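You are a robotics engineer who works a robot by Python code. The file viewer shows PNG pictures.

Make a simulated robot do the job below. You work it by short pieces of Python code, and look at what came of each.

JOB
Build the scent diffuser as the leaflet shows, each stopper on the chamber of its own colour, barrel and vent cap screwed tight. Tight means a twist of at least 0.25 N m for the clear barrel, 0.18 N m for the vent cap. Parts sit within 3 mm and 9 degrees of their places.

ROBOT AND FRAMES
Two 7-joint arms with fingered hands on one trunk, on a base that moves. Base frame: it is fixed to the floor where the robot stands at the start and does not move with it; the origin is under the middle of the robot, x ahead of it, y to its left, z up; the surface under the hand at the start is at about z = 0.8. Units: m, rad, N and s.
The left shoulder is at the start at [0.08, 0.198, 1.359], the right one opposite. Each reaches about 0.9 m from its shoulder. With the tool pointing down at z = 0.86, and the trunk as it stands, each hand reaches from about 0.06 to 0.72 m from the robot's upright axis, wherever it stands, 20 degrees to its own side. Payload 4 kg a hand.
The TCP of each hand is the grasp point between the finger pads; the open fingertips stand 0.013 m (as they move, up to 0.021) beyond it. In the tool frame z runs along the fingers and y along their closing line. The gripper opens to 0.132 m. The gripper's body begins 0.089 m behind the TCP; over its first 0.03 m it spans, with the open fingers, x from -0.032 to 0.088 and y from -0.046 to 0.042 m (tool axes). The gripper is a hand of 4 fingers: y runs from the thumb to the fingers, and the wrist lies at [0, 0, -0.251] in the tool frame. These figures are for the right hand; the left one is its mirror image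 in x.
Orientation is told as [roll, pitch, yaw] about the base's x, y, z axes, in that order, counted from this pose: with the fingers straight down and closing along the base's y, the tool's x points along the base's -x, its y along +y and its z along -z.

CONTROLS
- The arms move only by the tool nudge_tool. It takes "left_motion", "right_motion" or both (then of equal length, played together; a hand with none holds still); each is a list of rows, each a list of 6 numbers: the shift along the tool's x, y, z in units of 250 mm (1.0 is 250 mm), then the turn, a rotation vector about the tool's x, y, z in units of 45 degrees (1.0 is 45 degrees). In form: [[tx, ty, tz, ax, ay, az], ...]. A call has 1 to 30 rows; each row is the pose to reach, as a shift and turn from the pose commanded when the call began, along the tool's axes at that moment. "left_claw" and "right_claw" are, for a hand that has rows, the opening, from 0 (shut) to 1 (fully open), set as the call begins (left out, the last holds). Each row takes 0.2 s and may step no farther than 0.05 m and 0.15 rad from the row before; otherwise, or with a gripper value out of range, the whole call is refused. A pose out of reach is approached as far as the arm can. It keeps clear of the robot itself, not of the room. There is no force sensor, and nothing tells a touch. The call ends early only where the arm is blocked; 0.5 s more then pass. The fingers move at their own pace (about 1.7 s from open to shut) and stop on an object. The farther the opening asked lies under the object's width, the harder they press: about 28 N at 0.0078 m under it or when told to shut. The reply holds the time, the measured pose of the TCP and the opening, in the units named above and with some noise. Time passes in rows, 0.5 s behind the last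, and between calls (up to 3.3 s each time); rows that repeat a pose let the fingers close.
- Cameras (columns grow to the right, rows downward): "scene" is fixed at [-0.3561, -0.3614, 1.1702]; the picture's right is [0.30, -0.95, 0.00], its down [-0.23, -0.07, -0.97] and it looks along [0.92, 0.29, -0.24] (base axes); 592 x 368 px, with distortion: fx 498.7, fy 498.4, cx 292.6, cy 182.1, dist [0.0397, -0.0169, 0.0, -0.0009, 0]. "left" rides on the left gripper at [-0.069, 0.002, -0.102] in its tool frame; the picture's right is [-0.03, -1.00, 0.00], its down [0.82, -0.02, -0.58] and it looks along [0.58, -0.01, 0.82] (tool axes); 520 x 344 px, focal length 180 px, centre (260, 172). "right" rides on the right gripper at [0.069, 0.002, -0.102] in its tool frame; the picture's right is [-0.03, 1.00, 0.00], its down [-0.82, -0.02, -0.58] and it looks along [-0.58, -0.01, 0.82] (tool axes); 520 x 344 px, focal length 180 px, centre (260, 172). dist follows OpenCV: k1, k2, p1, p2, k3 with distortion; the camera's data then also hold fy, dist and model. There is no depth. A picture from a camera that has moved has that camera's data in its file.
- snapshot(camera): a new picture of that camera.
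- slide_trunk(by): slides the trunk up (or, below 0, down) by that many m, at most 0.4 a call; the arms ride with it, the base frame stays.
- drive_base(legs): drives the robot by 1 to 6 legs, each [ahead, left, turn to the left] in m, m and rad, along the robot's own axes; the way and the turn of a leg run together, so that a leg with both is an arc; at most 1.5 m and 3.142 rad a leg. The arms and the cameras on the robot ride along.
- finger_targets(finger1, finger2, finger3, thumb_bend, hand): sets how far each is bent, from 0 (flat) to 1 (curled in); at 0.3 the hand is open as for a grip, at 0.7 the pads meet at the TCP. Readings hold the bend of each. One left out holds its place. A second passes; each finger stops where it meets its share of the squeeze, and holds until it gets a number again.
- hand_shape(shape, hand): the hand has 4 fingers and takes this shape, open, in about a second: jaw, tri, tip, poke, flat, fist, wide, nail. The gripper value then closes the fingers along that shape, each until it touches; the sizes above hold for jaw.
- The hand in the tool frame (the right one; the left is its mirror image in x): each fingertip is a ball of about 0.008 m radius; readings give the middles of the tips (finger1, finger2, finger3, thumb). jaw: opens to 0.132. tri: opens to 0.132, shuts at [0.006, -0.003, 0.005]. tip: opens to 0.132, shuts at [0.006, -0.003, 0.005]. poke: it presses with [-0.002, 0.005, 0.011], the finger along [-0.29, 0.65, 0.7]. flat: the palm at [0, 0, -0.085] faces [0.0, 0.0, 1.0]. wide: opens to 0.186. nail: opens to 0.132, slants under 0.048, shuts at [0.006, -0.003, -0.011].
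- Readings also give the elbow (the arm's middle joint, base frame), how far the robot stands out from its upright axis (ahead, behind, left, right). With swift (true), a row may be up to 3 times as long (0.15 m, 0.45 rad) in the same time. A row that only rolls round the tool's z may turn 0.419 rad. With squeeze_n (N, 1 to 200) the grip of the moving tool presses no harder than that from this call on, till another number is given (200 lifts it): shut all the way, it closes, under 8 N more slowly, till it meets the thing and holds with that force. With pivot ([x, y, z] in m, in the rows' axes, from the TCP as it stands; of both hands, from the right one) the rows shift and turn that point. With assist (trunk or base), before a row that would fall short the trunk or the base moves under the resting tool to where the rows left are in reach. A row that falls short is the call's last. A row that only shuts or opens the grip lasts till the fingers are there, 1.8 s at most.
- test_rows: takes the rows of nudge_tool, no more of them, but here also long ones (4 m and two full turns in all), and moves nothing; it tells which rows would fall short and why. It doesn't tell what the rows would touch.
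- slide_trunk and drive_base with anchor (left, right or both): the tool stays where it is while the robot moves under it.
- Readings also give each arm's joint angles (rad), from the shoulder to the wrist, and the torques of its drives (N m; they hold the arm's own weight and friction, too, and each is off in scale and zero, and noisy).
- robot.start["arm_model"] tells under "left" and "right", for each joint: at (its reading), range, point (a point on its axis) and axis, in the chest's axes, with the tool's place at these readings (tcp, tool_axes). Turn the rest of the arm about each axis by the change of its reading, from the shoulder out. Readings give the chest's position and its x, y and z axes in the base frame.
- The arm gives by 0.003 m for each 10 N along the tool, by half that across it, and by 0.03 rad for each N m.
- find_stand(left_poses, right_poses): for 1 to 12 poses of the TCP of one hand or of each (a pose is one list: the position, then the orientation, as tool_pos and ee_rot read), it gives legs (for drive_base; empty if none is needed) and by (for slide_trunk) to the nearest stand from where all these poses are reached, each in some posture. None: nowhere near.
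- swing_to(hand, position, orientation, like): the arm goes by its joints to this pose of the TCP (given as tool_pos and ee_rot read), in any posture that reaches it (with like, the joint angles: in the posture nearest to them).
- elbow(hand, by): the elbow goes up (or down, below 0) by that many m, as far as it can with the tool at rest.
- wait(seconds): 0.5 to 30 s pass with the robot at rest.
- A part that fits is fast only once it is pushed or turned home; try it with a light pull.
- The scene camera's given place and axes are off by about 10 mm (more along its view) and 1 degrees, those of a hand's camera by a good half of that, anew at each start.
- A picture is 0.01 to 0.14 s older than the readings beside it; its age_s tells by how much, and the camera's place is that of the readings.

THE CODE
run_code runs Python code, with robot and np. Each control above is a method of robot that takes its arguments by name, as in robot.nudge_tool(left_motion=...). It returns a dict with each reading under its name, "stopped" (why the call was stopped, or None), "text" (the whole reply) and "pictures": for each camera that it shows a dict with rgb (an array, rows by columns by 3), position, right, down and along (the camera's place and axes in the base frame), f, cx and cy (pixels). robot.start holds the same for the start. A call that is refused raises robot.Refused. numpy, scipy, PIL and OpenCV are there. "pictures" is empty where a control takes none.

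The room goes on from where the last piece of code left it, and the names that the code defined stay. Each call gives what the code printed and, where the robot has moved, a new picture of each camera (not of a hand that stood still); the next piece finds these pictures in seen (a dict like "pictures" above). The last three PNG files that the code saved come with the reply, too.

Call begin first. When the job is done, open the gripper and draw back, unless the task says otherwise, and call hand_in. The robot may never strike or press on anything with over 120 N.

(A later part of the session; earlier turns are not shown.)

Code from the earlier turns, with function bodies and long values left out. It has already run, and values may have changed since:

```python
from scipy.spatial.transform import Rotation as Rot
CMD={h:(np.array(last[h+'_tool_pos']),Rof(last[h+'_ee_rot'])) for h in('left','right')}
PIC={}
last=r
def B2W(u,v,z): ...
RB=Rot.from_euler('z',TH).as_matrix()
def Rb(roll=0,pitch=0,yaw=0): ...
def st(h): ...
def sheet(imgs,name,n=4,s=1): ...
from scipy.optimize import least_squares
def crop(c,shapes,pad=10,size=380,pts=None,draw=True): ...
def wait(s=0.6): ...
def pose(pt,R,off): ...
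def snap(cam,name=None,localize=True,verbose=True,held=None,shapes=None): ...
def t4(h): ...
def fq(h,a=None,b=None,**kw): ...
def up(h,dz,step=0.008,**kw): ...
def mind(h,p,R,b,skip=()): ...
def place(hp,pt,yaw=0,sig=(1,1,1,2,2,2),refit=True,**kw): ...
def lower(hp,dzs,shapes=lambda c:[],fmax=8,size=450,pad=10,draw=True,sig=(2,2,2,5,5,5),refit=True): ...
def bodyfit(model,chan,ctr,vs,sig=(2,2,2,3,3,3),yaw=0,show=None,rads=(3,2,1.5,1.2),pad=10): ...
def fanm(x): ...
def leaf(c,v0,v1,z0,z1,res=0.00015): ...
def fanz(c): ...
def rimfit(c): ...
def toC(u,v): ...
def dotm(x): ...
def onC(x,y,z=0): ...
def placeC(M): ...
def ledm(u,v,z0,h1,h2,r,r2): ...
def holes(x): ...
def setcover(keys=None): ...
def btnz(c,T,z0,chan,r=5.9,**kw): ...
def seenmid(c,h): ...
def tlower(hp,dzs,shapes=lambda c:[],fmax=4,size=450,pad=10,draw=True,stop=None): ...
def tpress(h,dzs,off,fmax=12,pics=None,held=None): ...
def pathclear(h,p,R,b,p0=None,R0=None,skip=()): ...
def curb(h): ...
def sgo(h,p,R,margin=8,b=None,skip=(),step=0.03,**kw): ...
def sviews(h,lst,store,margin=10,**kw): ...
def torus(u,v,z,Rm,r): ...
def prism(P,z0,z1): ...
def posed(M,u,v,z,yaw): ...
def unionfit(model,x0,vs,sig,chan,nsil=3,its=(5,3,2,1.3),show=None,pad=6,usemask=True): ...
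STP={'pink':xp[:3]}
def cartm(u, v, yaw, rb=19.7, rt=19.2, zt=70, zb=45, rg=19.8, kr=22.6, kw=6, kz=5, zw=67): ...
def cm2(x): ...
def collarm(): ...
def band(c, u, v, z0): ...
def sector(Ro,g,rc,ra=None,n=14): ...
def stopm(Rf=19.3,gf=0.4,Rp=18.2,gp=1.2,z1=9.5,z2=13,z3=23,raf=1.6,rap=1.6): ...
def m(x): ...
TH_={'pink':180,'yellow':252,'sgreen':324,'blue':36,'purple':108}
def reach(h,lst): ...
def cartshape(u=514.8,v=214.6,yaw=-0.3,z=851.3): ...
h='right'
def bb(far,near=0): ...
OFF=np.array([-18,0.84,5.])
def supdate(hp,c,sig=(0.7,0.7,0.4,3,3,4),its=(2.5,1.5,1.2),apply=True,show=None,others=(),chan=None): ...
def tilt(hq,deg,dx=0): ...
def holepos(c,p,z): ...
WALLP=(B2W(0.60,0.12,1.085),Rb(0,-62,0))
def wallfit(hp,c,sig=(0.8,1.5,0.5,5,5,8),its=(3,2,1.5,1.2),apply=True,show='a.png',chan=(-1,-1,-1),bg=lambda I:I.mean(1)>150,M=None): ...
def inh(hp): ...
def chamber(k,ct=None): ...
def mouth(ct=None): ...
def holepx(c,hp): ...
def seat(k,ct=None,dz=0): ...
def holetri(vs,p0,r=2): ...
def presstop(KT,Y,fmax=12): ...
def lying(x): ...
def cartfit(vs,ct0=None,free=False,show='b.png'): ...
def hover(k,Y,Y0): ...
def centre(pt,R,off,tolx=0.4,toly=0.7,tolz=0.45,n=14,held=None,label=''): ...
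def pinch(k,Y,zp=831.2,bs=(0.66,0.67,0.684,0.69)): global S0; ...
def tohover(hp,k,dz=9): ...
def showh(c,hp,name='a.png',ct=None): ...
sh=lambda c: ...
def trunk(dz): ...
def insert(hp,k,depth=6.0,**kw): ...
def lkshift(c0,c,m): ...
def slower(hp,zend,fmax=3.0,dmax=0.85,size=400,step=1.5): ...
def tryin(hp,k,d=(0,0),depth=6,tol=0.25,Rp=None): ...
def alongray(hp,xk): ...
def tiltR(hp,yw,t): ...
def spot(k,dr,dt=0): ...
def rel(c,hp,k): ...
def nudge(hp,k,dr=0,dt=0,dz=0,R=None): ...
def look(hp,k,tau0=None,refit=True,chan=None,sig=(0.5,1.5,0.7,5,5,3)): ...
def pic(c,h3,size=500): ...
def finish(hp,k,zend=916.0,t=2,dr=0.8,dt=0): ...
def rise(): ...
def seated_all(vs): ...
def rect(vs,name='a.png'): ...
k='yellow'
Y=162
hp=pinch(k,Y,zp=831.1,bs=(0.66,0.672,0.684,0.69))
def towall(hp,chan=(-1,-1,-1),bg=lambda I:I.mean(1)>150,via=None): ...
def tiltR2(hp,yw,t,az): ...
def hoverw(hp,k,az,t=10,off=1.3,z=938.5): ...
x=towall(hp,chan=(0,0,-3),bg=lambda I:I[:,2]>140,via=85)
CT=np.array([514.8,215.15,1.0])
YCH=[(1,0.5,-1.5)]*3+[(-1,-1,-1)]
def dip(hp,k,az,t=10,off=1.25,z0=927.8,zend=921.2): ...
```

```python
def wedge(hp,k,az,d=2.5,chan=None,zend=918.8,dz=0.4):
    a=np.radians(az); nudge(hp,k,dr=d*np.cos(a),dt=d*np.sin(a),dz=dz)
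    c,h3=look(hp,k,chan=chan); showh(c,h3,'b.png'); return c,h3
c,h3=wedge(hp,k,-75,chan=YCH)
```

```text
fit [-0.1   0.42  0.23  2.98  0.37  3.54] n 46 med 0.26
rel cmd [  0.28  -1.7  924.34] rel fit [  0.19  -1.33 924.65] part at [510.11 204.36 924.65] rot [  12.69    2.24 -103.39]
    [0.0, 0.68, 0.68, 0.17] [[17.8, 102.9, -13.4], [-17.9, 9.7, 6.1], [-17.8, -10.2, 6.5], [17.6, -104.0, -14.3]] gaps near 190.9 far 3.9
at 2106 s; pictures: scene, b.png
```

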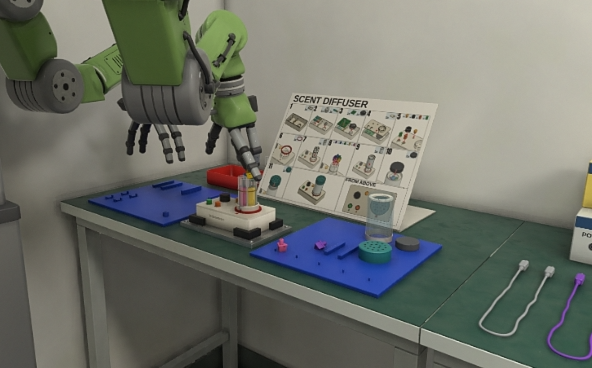

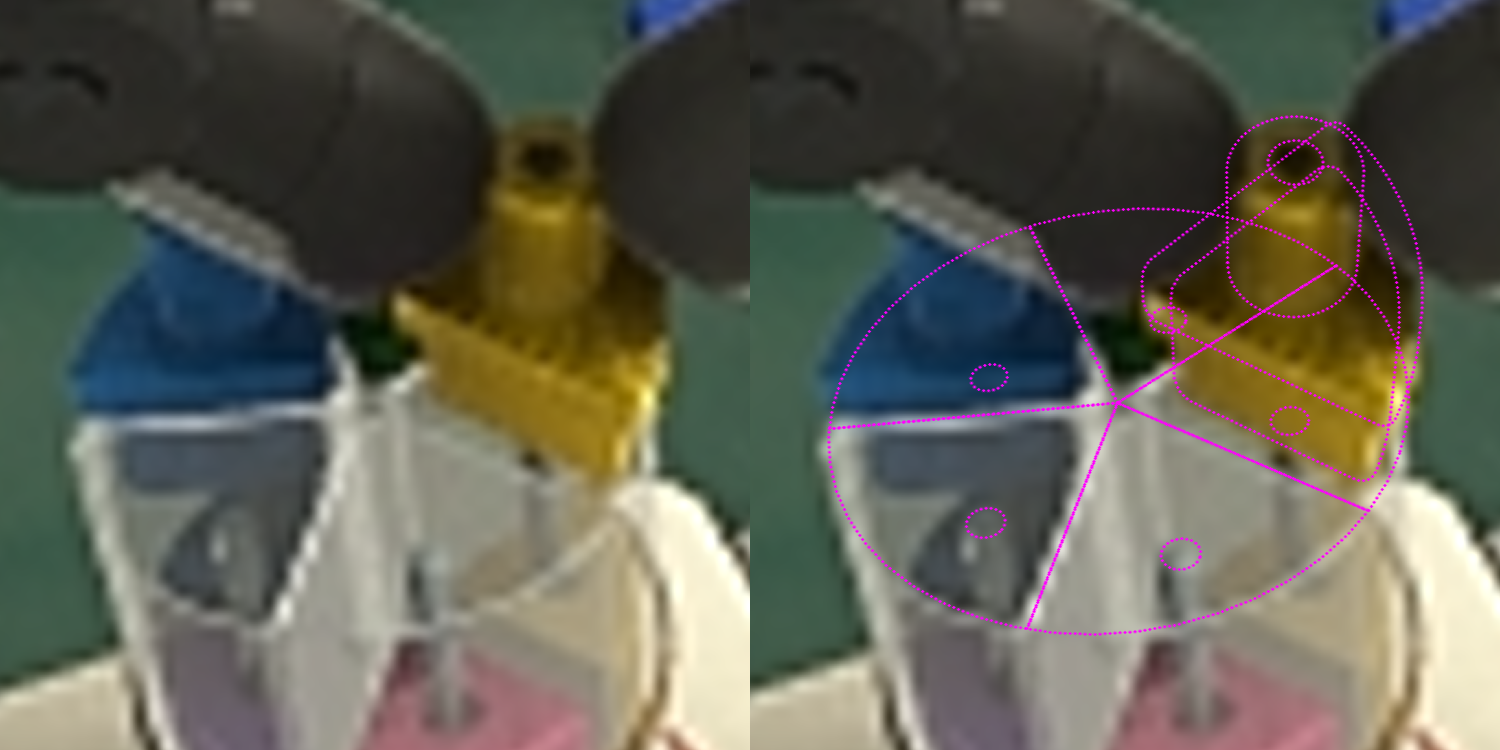

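```python
def wedge(hp,k,az,over=1.1,chan=None,zw=None):
    a=np.radians(az); e=np.array([np.cos(a),np.sin(a)]); c=snap(h,verbose=False,held=hp.mask()); r=rel(c,hp,k); zw=r[2]+0.2 if zw is None else zw; ims=[pic(c,hp)]
    for i in range(6):
        d=e*over-r[:2]
        if d@e<0.35: break
        n=np.linalg.norm(d); d=d*min(1,1.5/n)
        nudge(hp,k,dr=d[0],dt=d[1],dz=-0.1); c=snap(h,verbose=False,held=hp.mask()); r=rel(c,hp,k); print('  slide',r)
        if abs(r[2]-zw)>0.55: trunk(zw-r[2]); wait(0.5); c=snap(h,verbose=False,held=hp.mask()); r=rel(c,hp,k); print('  trunk',r)
        ims.append(pic(c,hp))
    c,h3=look(hp,k,chan=chan); sheet(ims,'c.png',3); showh(c,h3,'b.png'); return c,h3
trunk(1.5)
c=dip(hp,k,-75,z0=925.2,zend=922.4)
c,h3=wedge(hp,k,-75,chan=YCH,zw=922.5)
```

```text
e(tool) [ 0.3  -0.03 -1.4 ];  e(tool) [-0.01 -0.56  0.03];  e(tool) [ 0.03 -0.63  0.  ];  e(tool) [-0.82  0.26 -0.33];  e(tool) [-0.11  0.87  0.41];  e(tool) [ 0.16  0.16 -0.04];
[ -0.49   1.05 925.22]
dz 1.4 F [-0.2 -0.   0.5] px [0. 0.] part at [512.73 204.34 924.71] rot [   9.58    2.56 -106.92]
dz 1.1 F [-0.1 -0.   0.5] px [0. 0.] part at [512.33 205.16 923.17] rot [   9.56    2.54 -106.92]
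dz 0.7 F [-0.  -0.1  0. ] px [0.  0.1] part at [512.22 204.79 922.43] rot [   9.59    2.59 -106.91]
[ -0.84   0.56 922.43]
    [0.0, 0.68, 0.68, 0.17] [[17.8, 102.9, -13.4], [-17.9, 9.7, 6.1], [-17.8, -10.2, 6.5], [17.6, -104.0, -14.3]] gaps near 190.9 far 3.9
  slide [  0.43  -1.47 922.19]
fit [-0.07  1.26  0.11  5.    0.4   2.25] n 44 med 0.17
rel cmd [  0.41  -1.48 922.18] rel fit [  0.36  -0.25 922.5 ] part at [511.09 203.89 922.5 ] rot [  14.65    2.48 -104.64]
    [0.0, 0.68, 0.68, 0.17] [[17.8, 102.9, -13.4], [-17.9, 9.7, 6.1], [-17.8, -10.2, 6.5], [17.6, -104.0, -14.3]] gaps near 190.9 far 3.9
at 2118 s; pictures: scene, a.png, c.png, b.png
```

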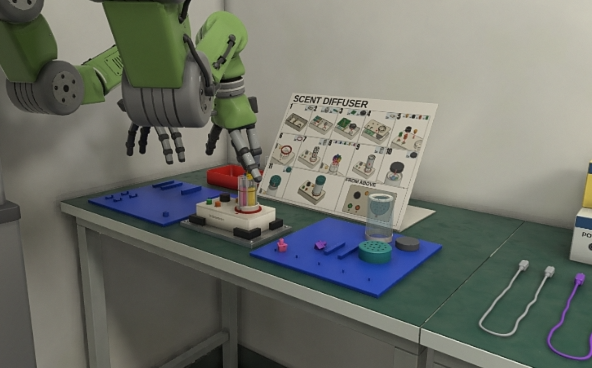

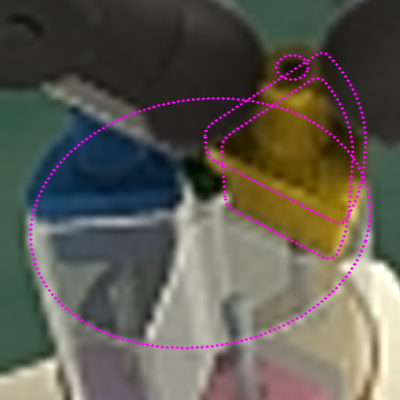

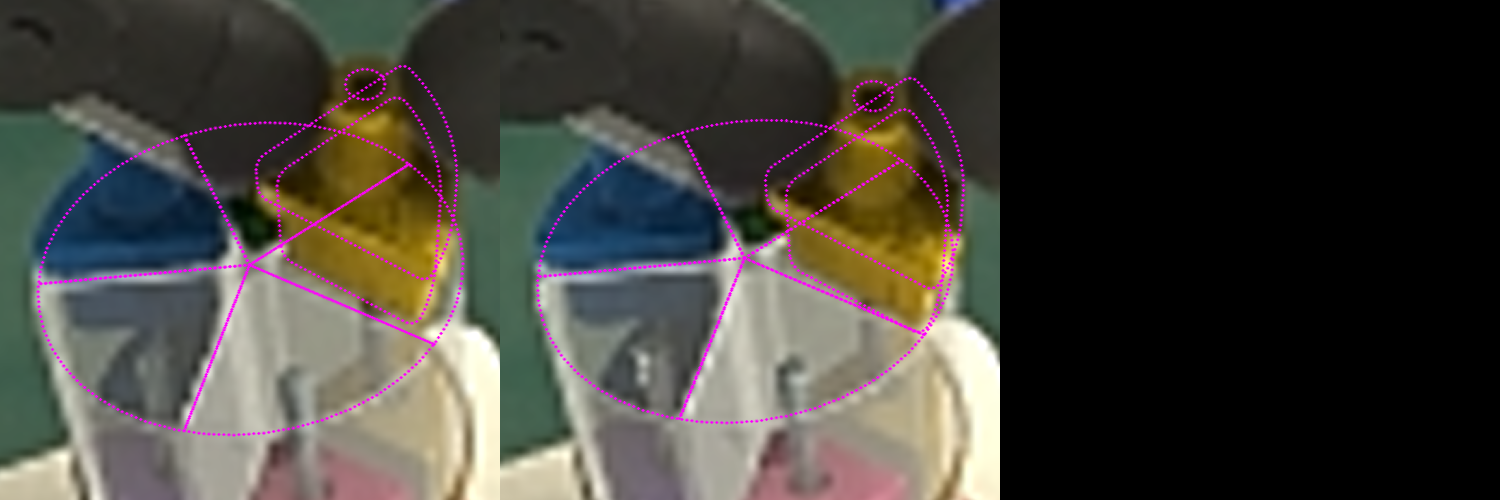

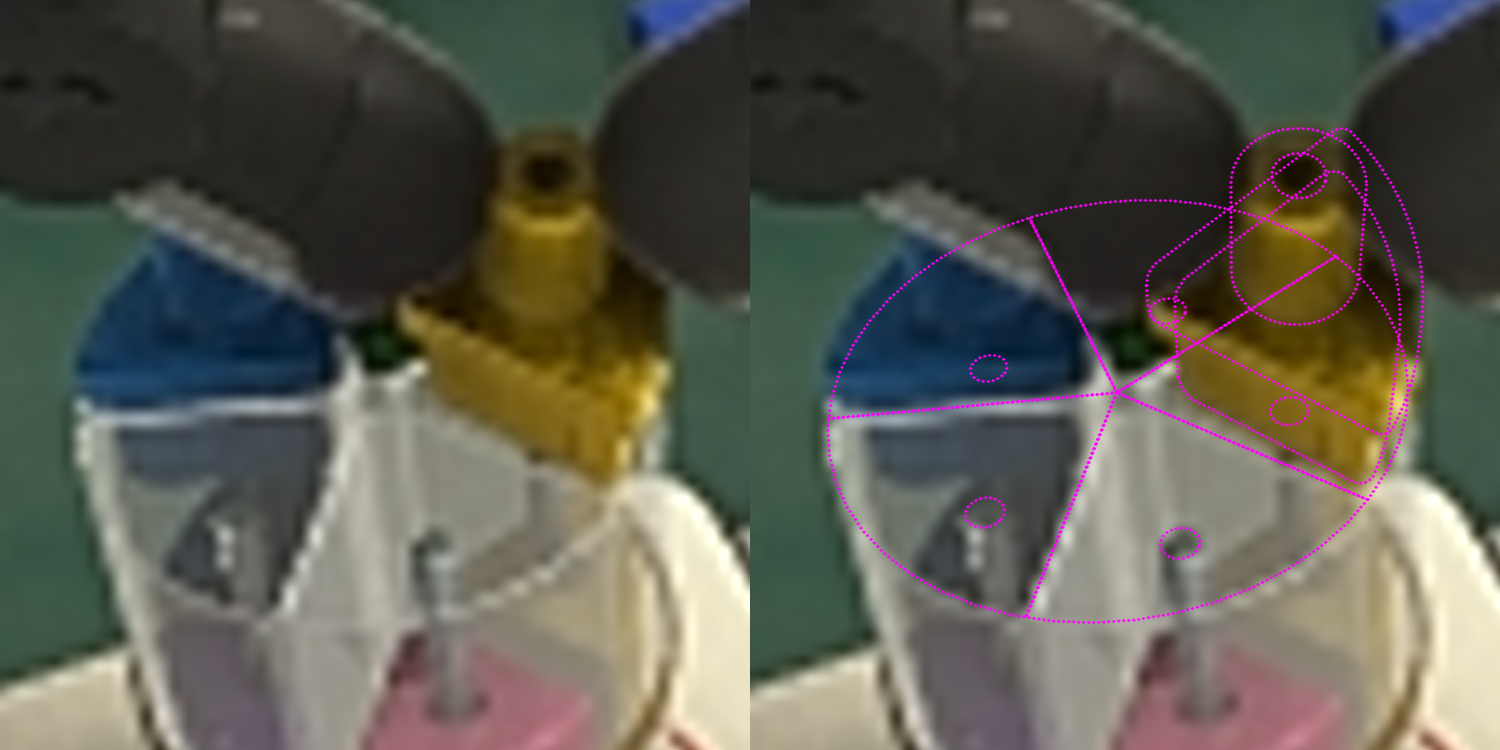

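```python
c=slower(hp,918.6,step=1.0,dmax=0.6,fmax=2.6); print(rel(c,hp,k)); t4(h); showh(c,hp,'b.png')
```

```text
dz 1.0 F [ 0.1 -0.1  0.5] px [0. 0.] part at [510.23 204.2  921.46] rot [   9.58    2.57 -106.92]
dz 1.0 F [ 0.1  0.1 -0. ] px [0. 0.] part at [510.4  204.36 920.46] rot [   9.58    2.54 -106.93]
dz 1.0 F [-0.   0.1  1. ] px [0. 0.] part at [510.63 204.26 919.4 ] rot [   9.59    2.55 -106.94]
dz 0.8 F [-0.1 -0.3  1.6] px [0. 0.] part at [510.62 204.2  918.56] rot [   9.61    2.56 -106.93]
[  0.19  -0.8  918.56]
    [0.0, 0.68, 0.68, 0.17] [[17.8, 102.9, -13.4], [-17.9, 9.7, 6.1], [-17.8, -10.2, 6.5], [17.6, -104.0, -14.3]] gaps near 190.9 far 3.9
at 2123 s; pictures: scene, right, left, a.png, b.png
```

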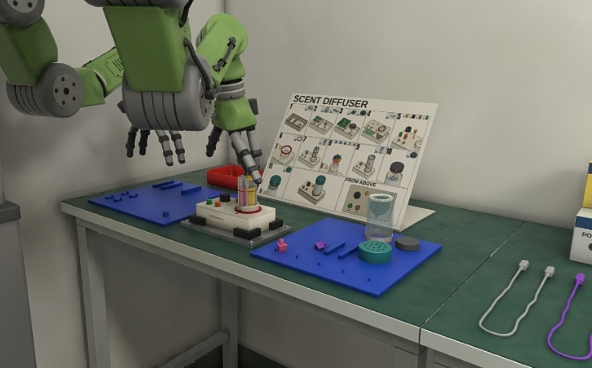

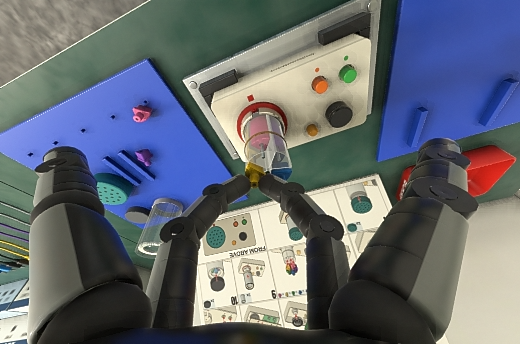

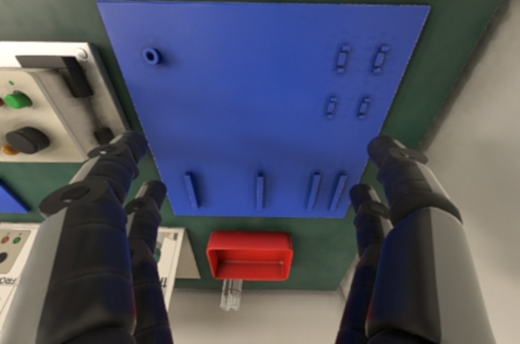

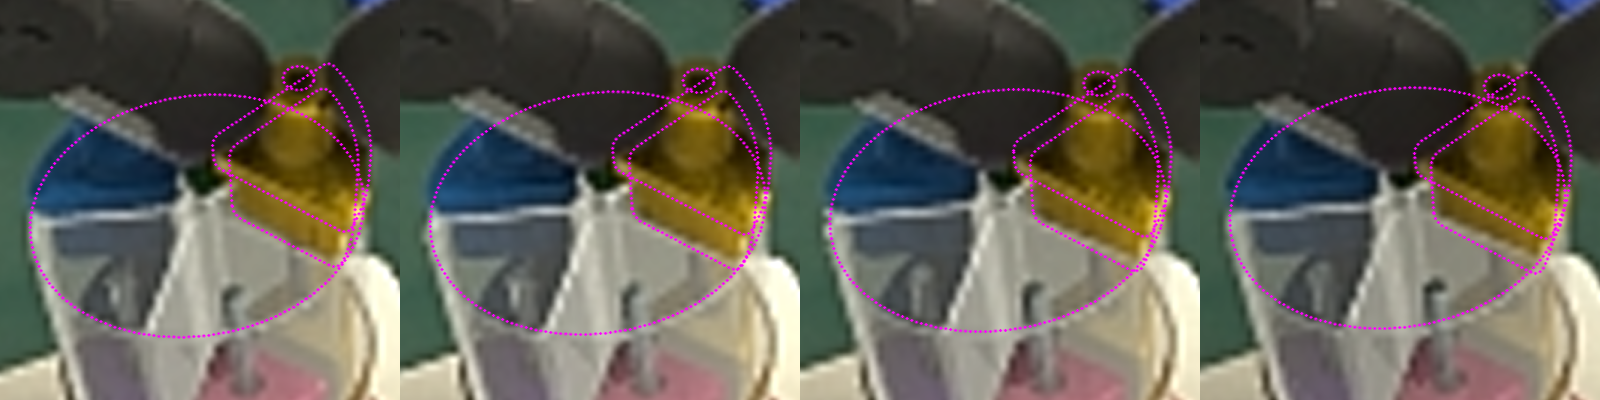

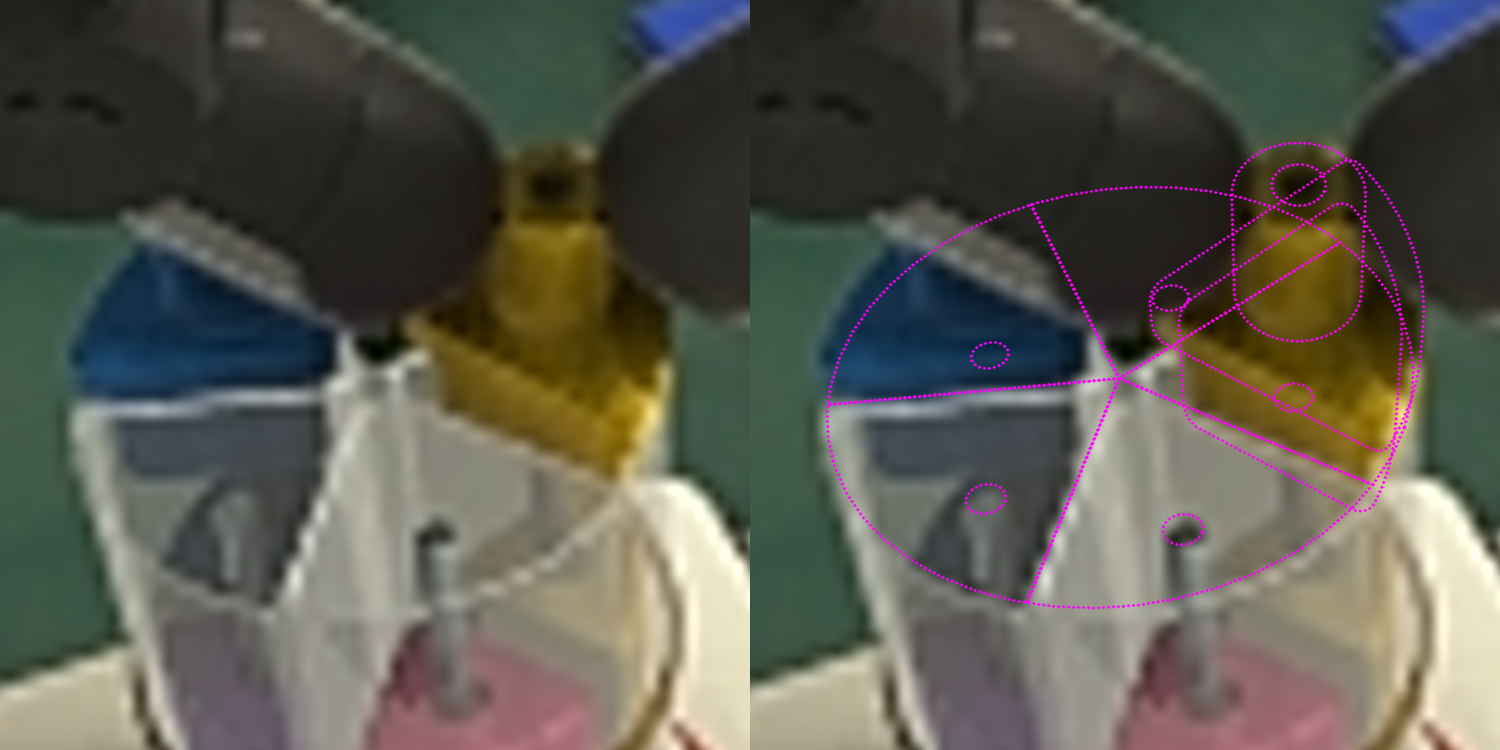

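```python
def finish(hp,k,az,zend=916.5,t=2):
    u,v,yw=chamber(k); c=snap(h,verbose=False,held=hp.mask()); r=rel(c,hp,k); Rt=tiltR2(hp,yw,t,az)
    print('clear',mind(h,*pose((u,v,zend),Rt,hp.o),bb(0.69)),mind(h,*pose((u,v,zend),Rt,hp.o),bb(0.665)))
    nudge(hp,k,dr=-r[0],dt=-r[1],dz=-0.3,R=Rt); c=snap(h,verbose=False,held=hp.mask()); print(rel(c,hp,k)); ims=[pic(c,hp)]
    c=slower(hp,zend,step=1.2,dmax=1.0,fmax=2.8); print(rel(c,hp,k)); ims.append(pic(c,hp)); t4(h)
    if c['in']:
        fq(h,b=0.664); wait(0.6); c=snap(h,verbose=False); ims.append(crop(c,seat(k,dz=0.7)+mouth()[:1],size=500,pad=4))
    sheet(ims,'b.png',3); return c
c=finish(hp,k,-75)
```

```text
clear (0.1, 'sgreenin', 'f2d') (-0.7, 'bluein', 'f2d')
[  0.32  -1.22 919.03]
dz 1.2 F [ 0.4 -0.1 -1.1] px [0. 0.] part at [510.42 204.37 917.16] rot [   1.89    0.85 -107.14]
dz 0.7 F [ 0.1 -0.1 -0.8] px [0. 0.] part at [510.42 204.4  917.19] rot [   1.89    0.84 -107.14]
dz 0.7 F [ 0.3  0.2 -0.3] px [0.1 0. ] part at [510.14 203.79 916.18] rot [   1.86    0.84 -107.13]
[  0.72  -1.13 916.18]
    [0.0, 0.68, 0.68, 0.17] [[17.8, 102.9, -13.4], [-17.9, 9.7, 6.1], [-17.8, -10.2, 6.5], [17.6, -104.0, -14.3]] gaps near 190.9 far 3.9
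    [0.0, 0.66, 0.66, 0.17] [[17.8, 102.9, -13.4], [-17.7, 13.7, 6.6], [-18.0, -14.2, 5.6], [17.6, -104.0, -14.3]] gaps near 190.9 far 11.9
at 2131 s; pictures: scene, right, a.png, b.png
```

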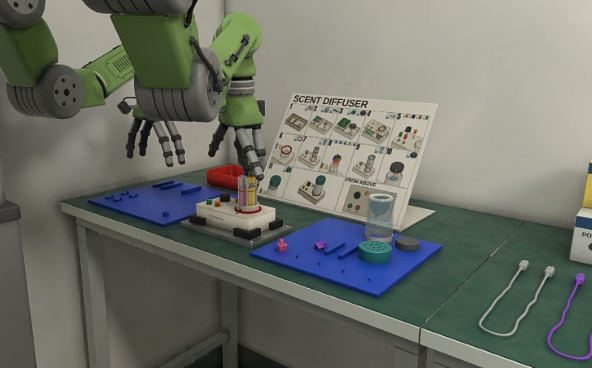

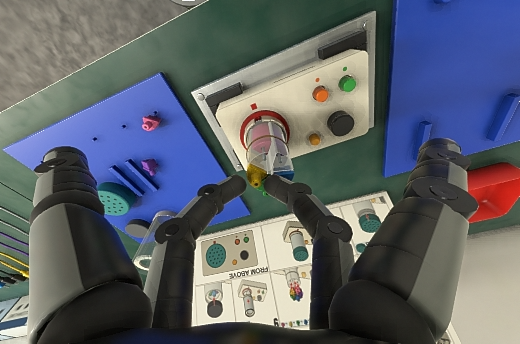

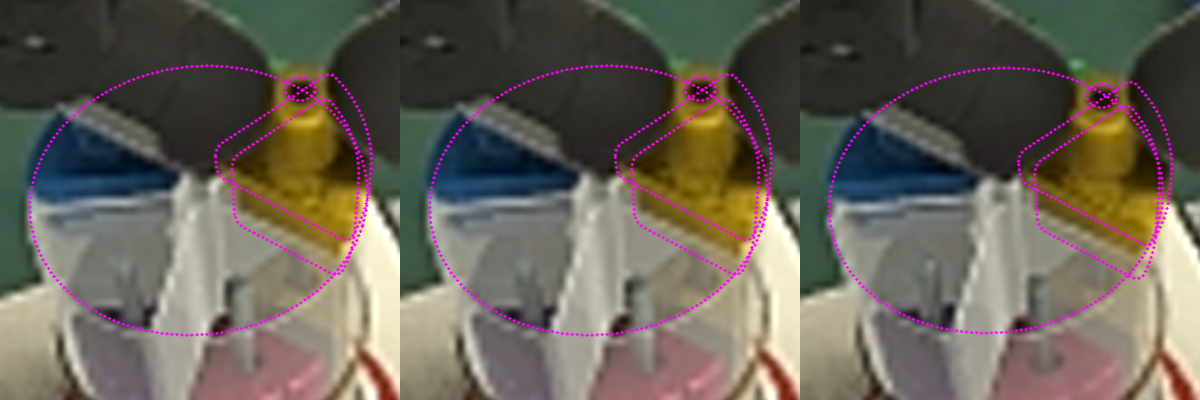

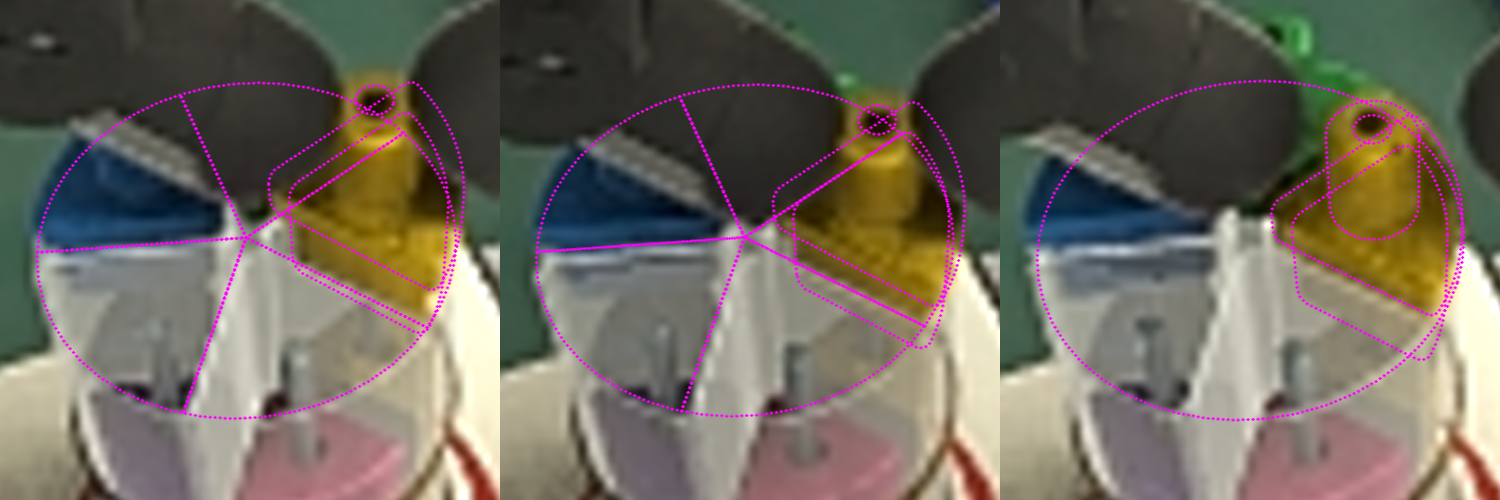

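```python
rise(); FILLED=['blue','sgreen','yellow']
VS=[]
sviews(h,[((0.505,0.215,0.99),(0,0,-50)),((0.52,0.215,0.985),(0,0,0)),((0.515,0.225,0.985),(0,0,60))],VS,verbose=False)
KTS=seated_all(VS); rect(VS,'b.png')
def ctfrom(KTS):
    def res(x): return np.concatenate([np.array(chamber(kk,x[:3])[:2])+x[3]*np.array([np.cos(np.radians(TH_[kk])),np.sin(np.radians(TH_[kk]))])-p[:2] for kk,p in KTS.items()]+[[(x[3]-0.2)*1.0]])
    return least_squares(res,np.r_[CT,0.2]).x
print(ctfrom(KTS))
k='pink'; Y=146
sgo(h,B2W(0.47,0.08,0.96),Rb(0,0,60))
x4,V=hover(k,Y,70); st(h)
print(mind(h,*pose((*STP[k][:2],831.2),Rb(0,0,Y),OFF),bb(0.645),skip=(k,k+'k','mat')))
```

```text
chest [0.1453, 0.1856, 1.4208]
blue [523.9  222.79 936.13] nominal 523.98 222.07
sgreen [524.47 208.54 936.33] nominal 524.22 208.55
yellow [511.35 203.79 936.12] nominal 511.44 204.15
[514.5676 215.2611   2.4318   0.3901]
    [0.0, 0.63, 0.63, 0.12] [[17.8, 102.9, -13.4], [-17.8, 19.6, 5.1], [-17.9, -19.2, 5.2], [18.0, -105.1, -14.6]] gaps near 192.0 far 22.8
loc right pts 15 / 17 edges 35 / 51 shift [1.2 0.1 0.1] [ 0.1 -0.5 -0.7]
loc right pts 2 / 3 edges 87 / 96 shift [0.  0.4 0.3] [-0.3 -0.1 -0.3]
loc right pts 3 / 4 edges 311 / 377 shift [ 0.6  0.2 -0.6] [0.3 0.4 0.2]
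fit [462.26  83.73  11.45] n 37 med 0.25
fit [462.5   83.03  11.7  809.81] n 302 med 0.42
hole [462.5639  82.9081 832.1734] was [462.9229  82.881   10.7699]
right uvz [0.477  0.0771 0.8625] rpy [  0.   -0.3 146. ] w 0.1925 err mm [-1.3  3.6  1.3] deg [0.2 0.3 0. ] q [-0.17 -0.55  1.04  1.08  2.53  1.91 -1.44]
(15.0, 'cov', 'thnail')
at 2150 s; pictures: scene, right, left, b.png, a.png
```

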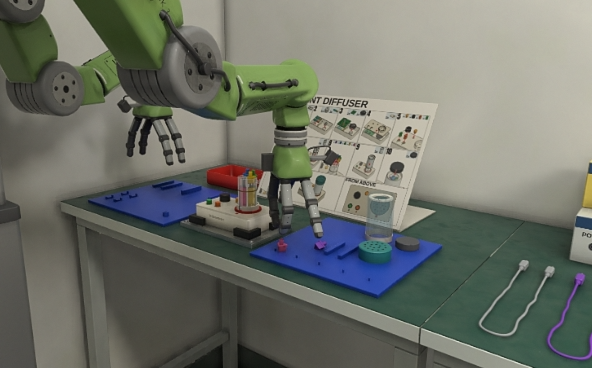

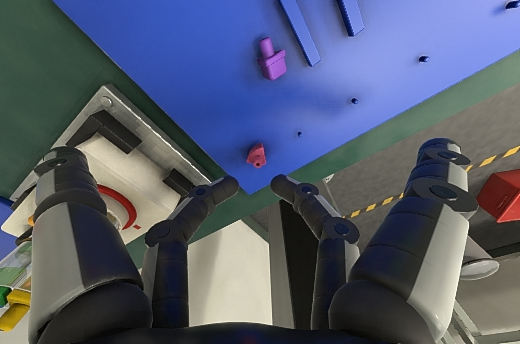

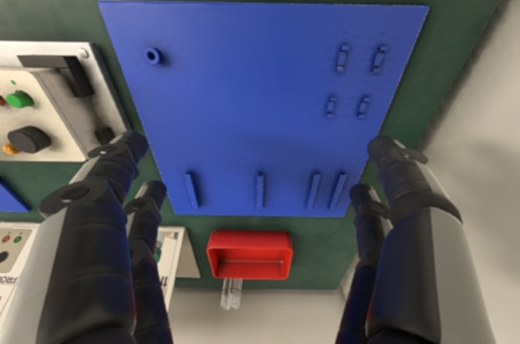

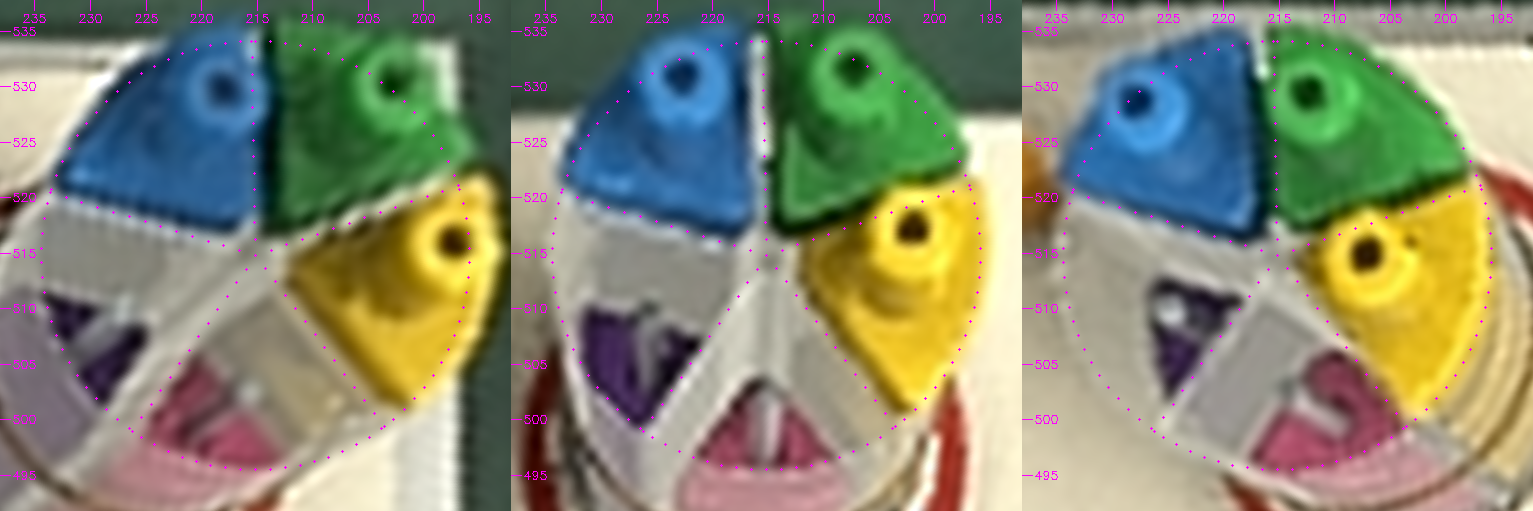

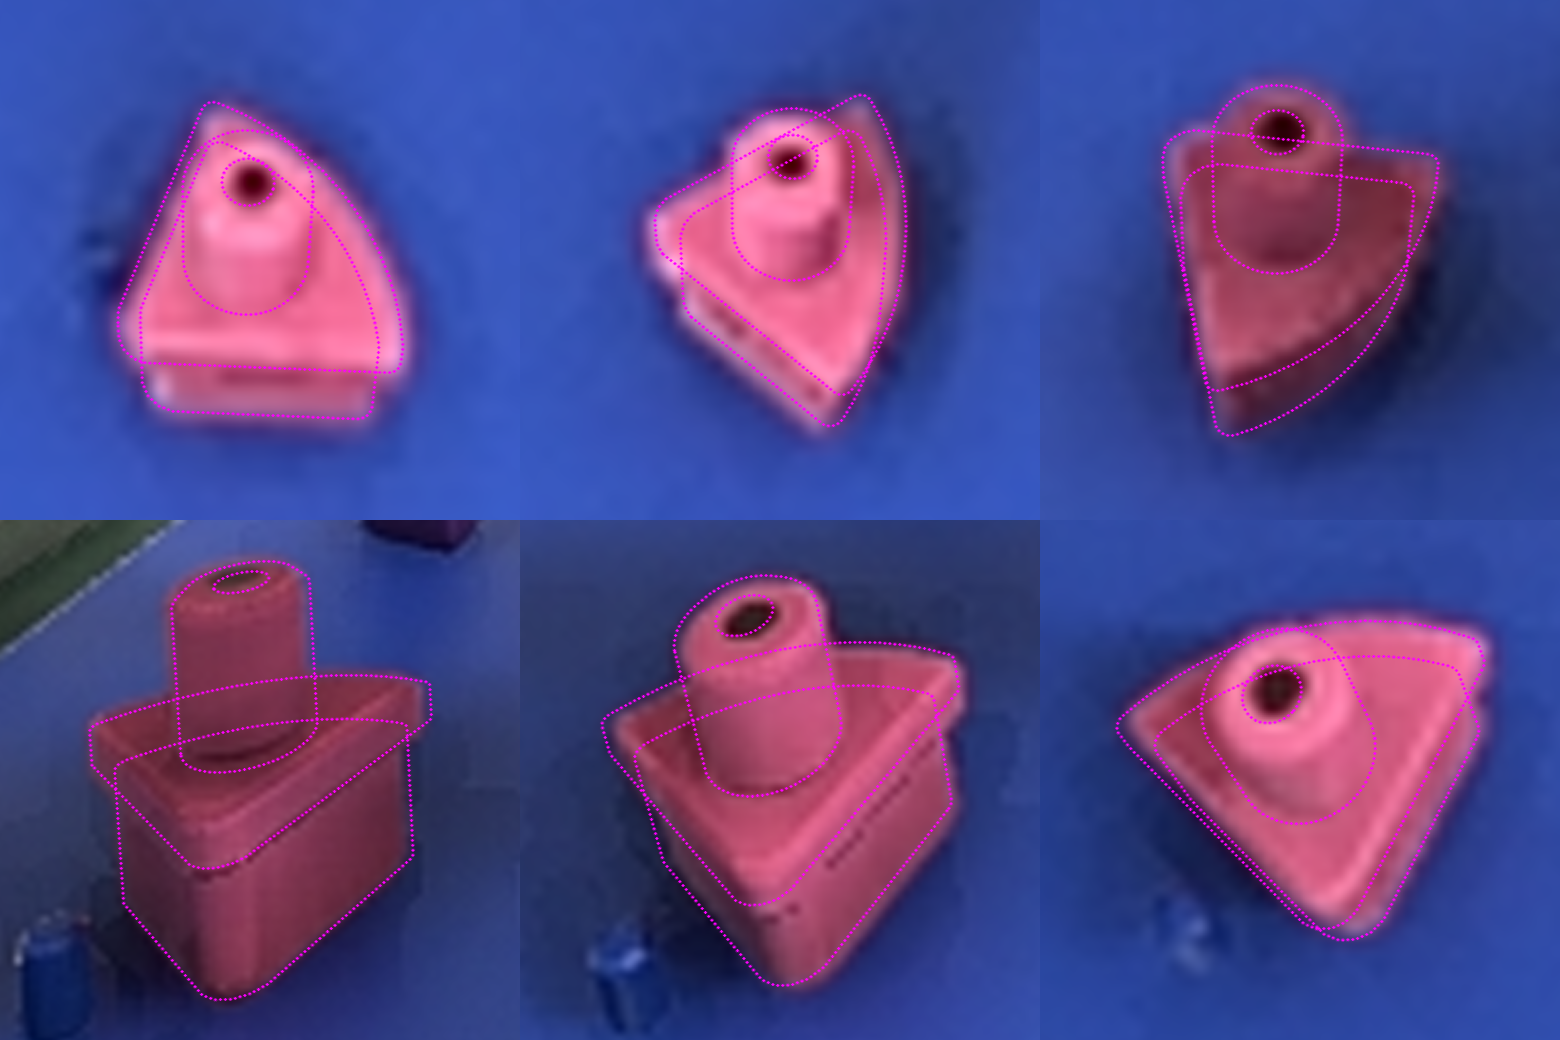

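```python
STP[k]=np.array([462.5,83.05,11.5]); CT=np.array([514.6,215.25,2.3])
hp=pinch(k,Y,zp=831.1,bs=(0.66,0.672,0.684,0.69))
```

```text
[0.0, 0.64, 0.64, 0.13] [[17.8, 102.9, -13.4], [-18.4, 18.6, 5.4], [-18.4, -18.1, 5.2], [17.5, -104.5, -14.5]] gaps near 191.4 far 20.7
  servo err [-0.9   2.43  1.06] [ 0.23  0.24 -0.03]
  servo err [-0.29  0.05 -0.73] [0.22 0.28 0.  ]
  e(tool) [-0.06 -0.56 -0.71];  e(tool) [0.42 0.84 0.8 ];  e(tool) [-0.44 -0.82 -0.05];  e(tool) [-0.53  0.19 -0.71];  e(tool) [-0.25  0.41 -0.26];
    [0.0, 0.66, 0.66, 0.14] [[17.8, 102.9, -13.4], [-17.8, 14.5, 5.4], [-18.3, -15.1, 5.3], [17.5, -104.5, -14.5]] gaps near 191.4 far 13.6
    [0.0, 0.67, 0.67, 0.15] [[17.8, 102.9, -13.4], [-18.0, 12.8, 4.3], [-17.8, -12.8, 5.0], [18.2, -104.9, -15.2]] gaps near 191.8 far 9.6
    [0.0, 0.68, 0.68, 0.15] [[17.8, 102.9, -13.4], [-17.8, 11.1, 5.2], [-17.9, -12.0, 4.8], [18.2, -104.9, -15.2]] gaps near 191.8 far 7.1
    [0.0, 0.68, 0.68, 0.15] [[17.8, 102.9, -13.4], [-18.0, 9.5, 5.7], [-17.9, -10.8, 6.0], [18.2, -104.9, -15.2]] gaps near 191.8 far 4.3
loc right pts 1 / 3 edges 283 / 307 shift [-0.1  0.7  0. ] [-0.2 -0.  -0. ]
part at [462.63  83.74 812.89] rot [ 0.03  0.04 11.5 ]
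    [0.0, 0.68, 0.68, 0.16] [[17.8, 102.9, -13.4], [-17.7, 10.0, 6.2], [-17.9, -10.8, 6.0], [18.2, -104.9, -15.2]] gaps near 191.8 far 4.8
at 2164 s; pictures: scene, right, left, a.png
```

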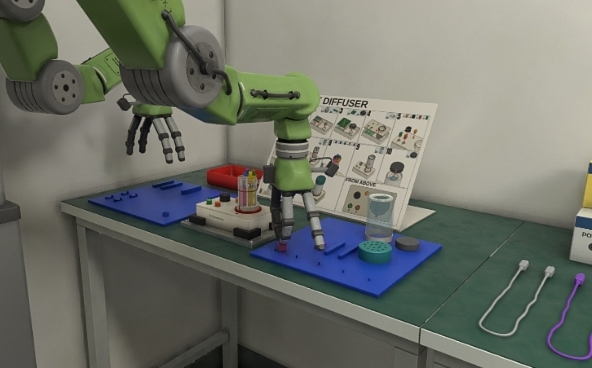

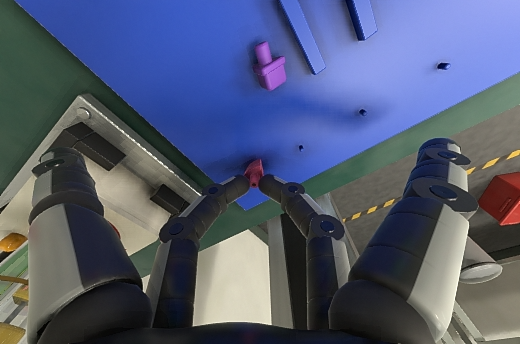

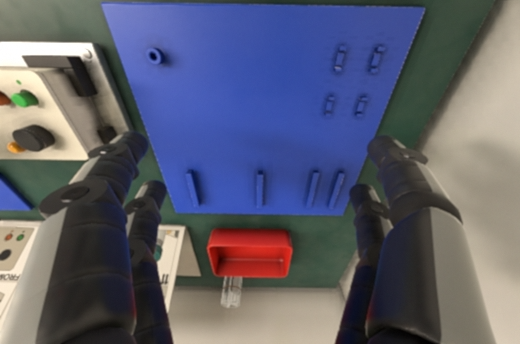

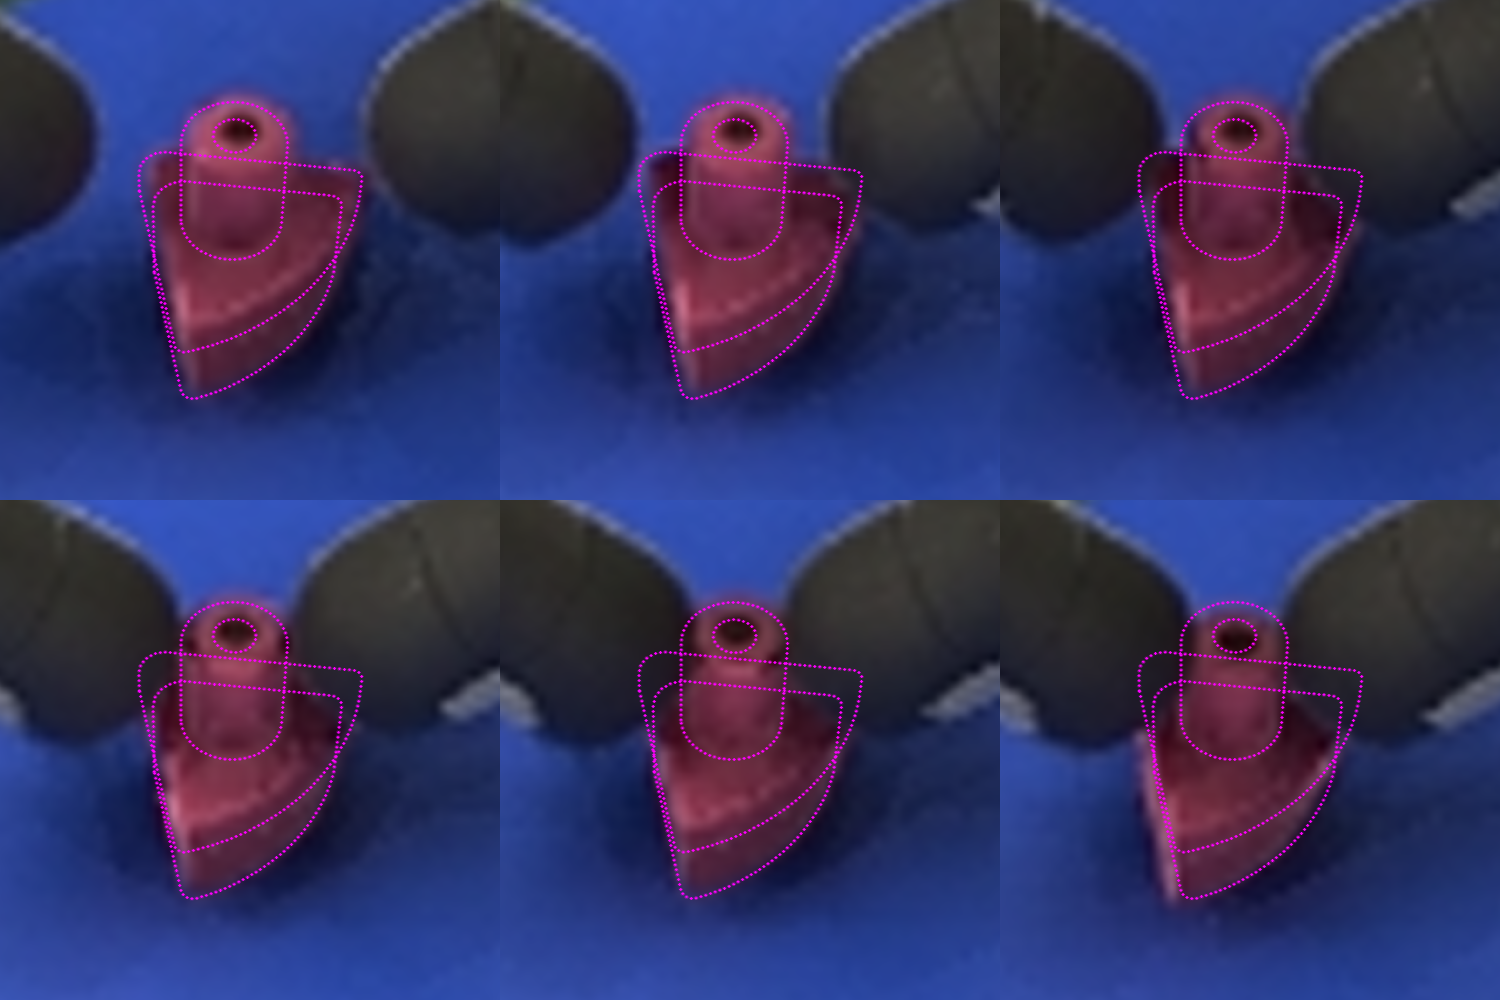

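```python
pc=pathclear(h,CMD[h][0]+[0,0,0.13],CMD[h][1],curb(h),skip=('mat',)); print(pc,last['chest position'])
if pc[0]>8:
    x=towall(hp,chan=(0,-2,-1),via=75)
    dz=(1.424-last['chest position'][2])*1e3
    if dz>3: trunk(dz)
    if np.abs(x[[0,2]]).max()<1.8:
        V=hoverw(hp,k,-75); rect(V,'c.png'); showh(V[-1],hp)
```

```text
(16.5, 'cov', 'thnail') [0.1456, 0.1848, 1.4291]
    [0.0, 0.68, 0.68, 0.16] [[17.8, 102.9, -13.4], [-17.7, 10.0, 6.2], [-17.9, -10.8, 6.0], [18.2, -104.9, -15.2]] gaps near 191.8 far 4.8
foot [-17.64   0.43  27.15] knob top [-17.76   0.43   4.35] rot(level tool) [  -0.      0.31 -134.53]
fit [-0.21 -1.19 -0.11 -2.28  2.29  1.83] n 41 med 0.13
foot [-16.93   1.41  27.26] knob top [-17.09   0.13   4.5 ] rot(level tool) [   3.23    0.38 -132.71]
loc right pts 197 / 219 edges 176 / 217 shift [ 0.1 -0.8 -0.3] [-0.7  0.3 -1.2]
every row is in reach
right fingertips at the last pose, as now bent (base frame): [[0.624, 0.119, 0 (2.7, 'bluein', 'f2d')
right uvz [0.49   0.2297 0.9774] rpy [ -7.7  -8.9 -44.7] w 0.1935 err mm [-0.1 -0.3 -1.7] deg [ 0.4  0.1 -0.1] q [-0.67 -0.1   0.81  1.19  1.83  2.67  1.82]
  e(tool) [0.68 0.06 0.47];
[  0.08   0.82 941.92]
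    [0.0, 0.68, 0.68, 0.16] [[17.8, 102.9, -13.4], [-17.7, 10.0, 6.2], [-17.9, -10.8, 6.0], [18.2, -104.9, -15.2]] gaps near 191.8 far 4.8
at 2186 s; pictures: scene, right, left, b.png, c.png, a.png
```

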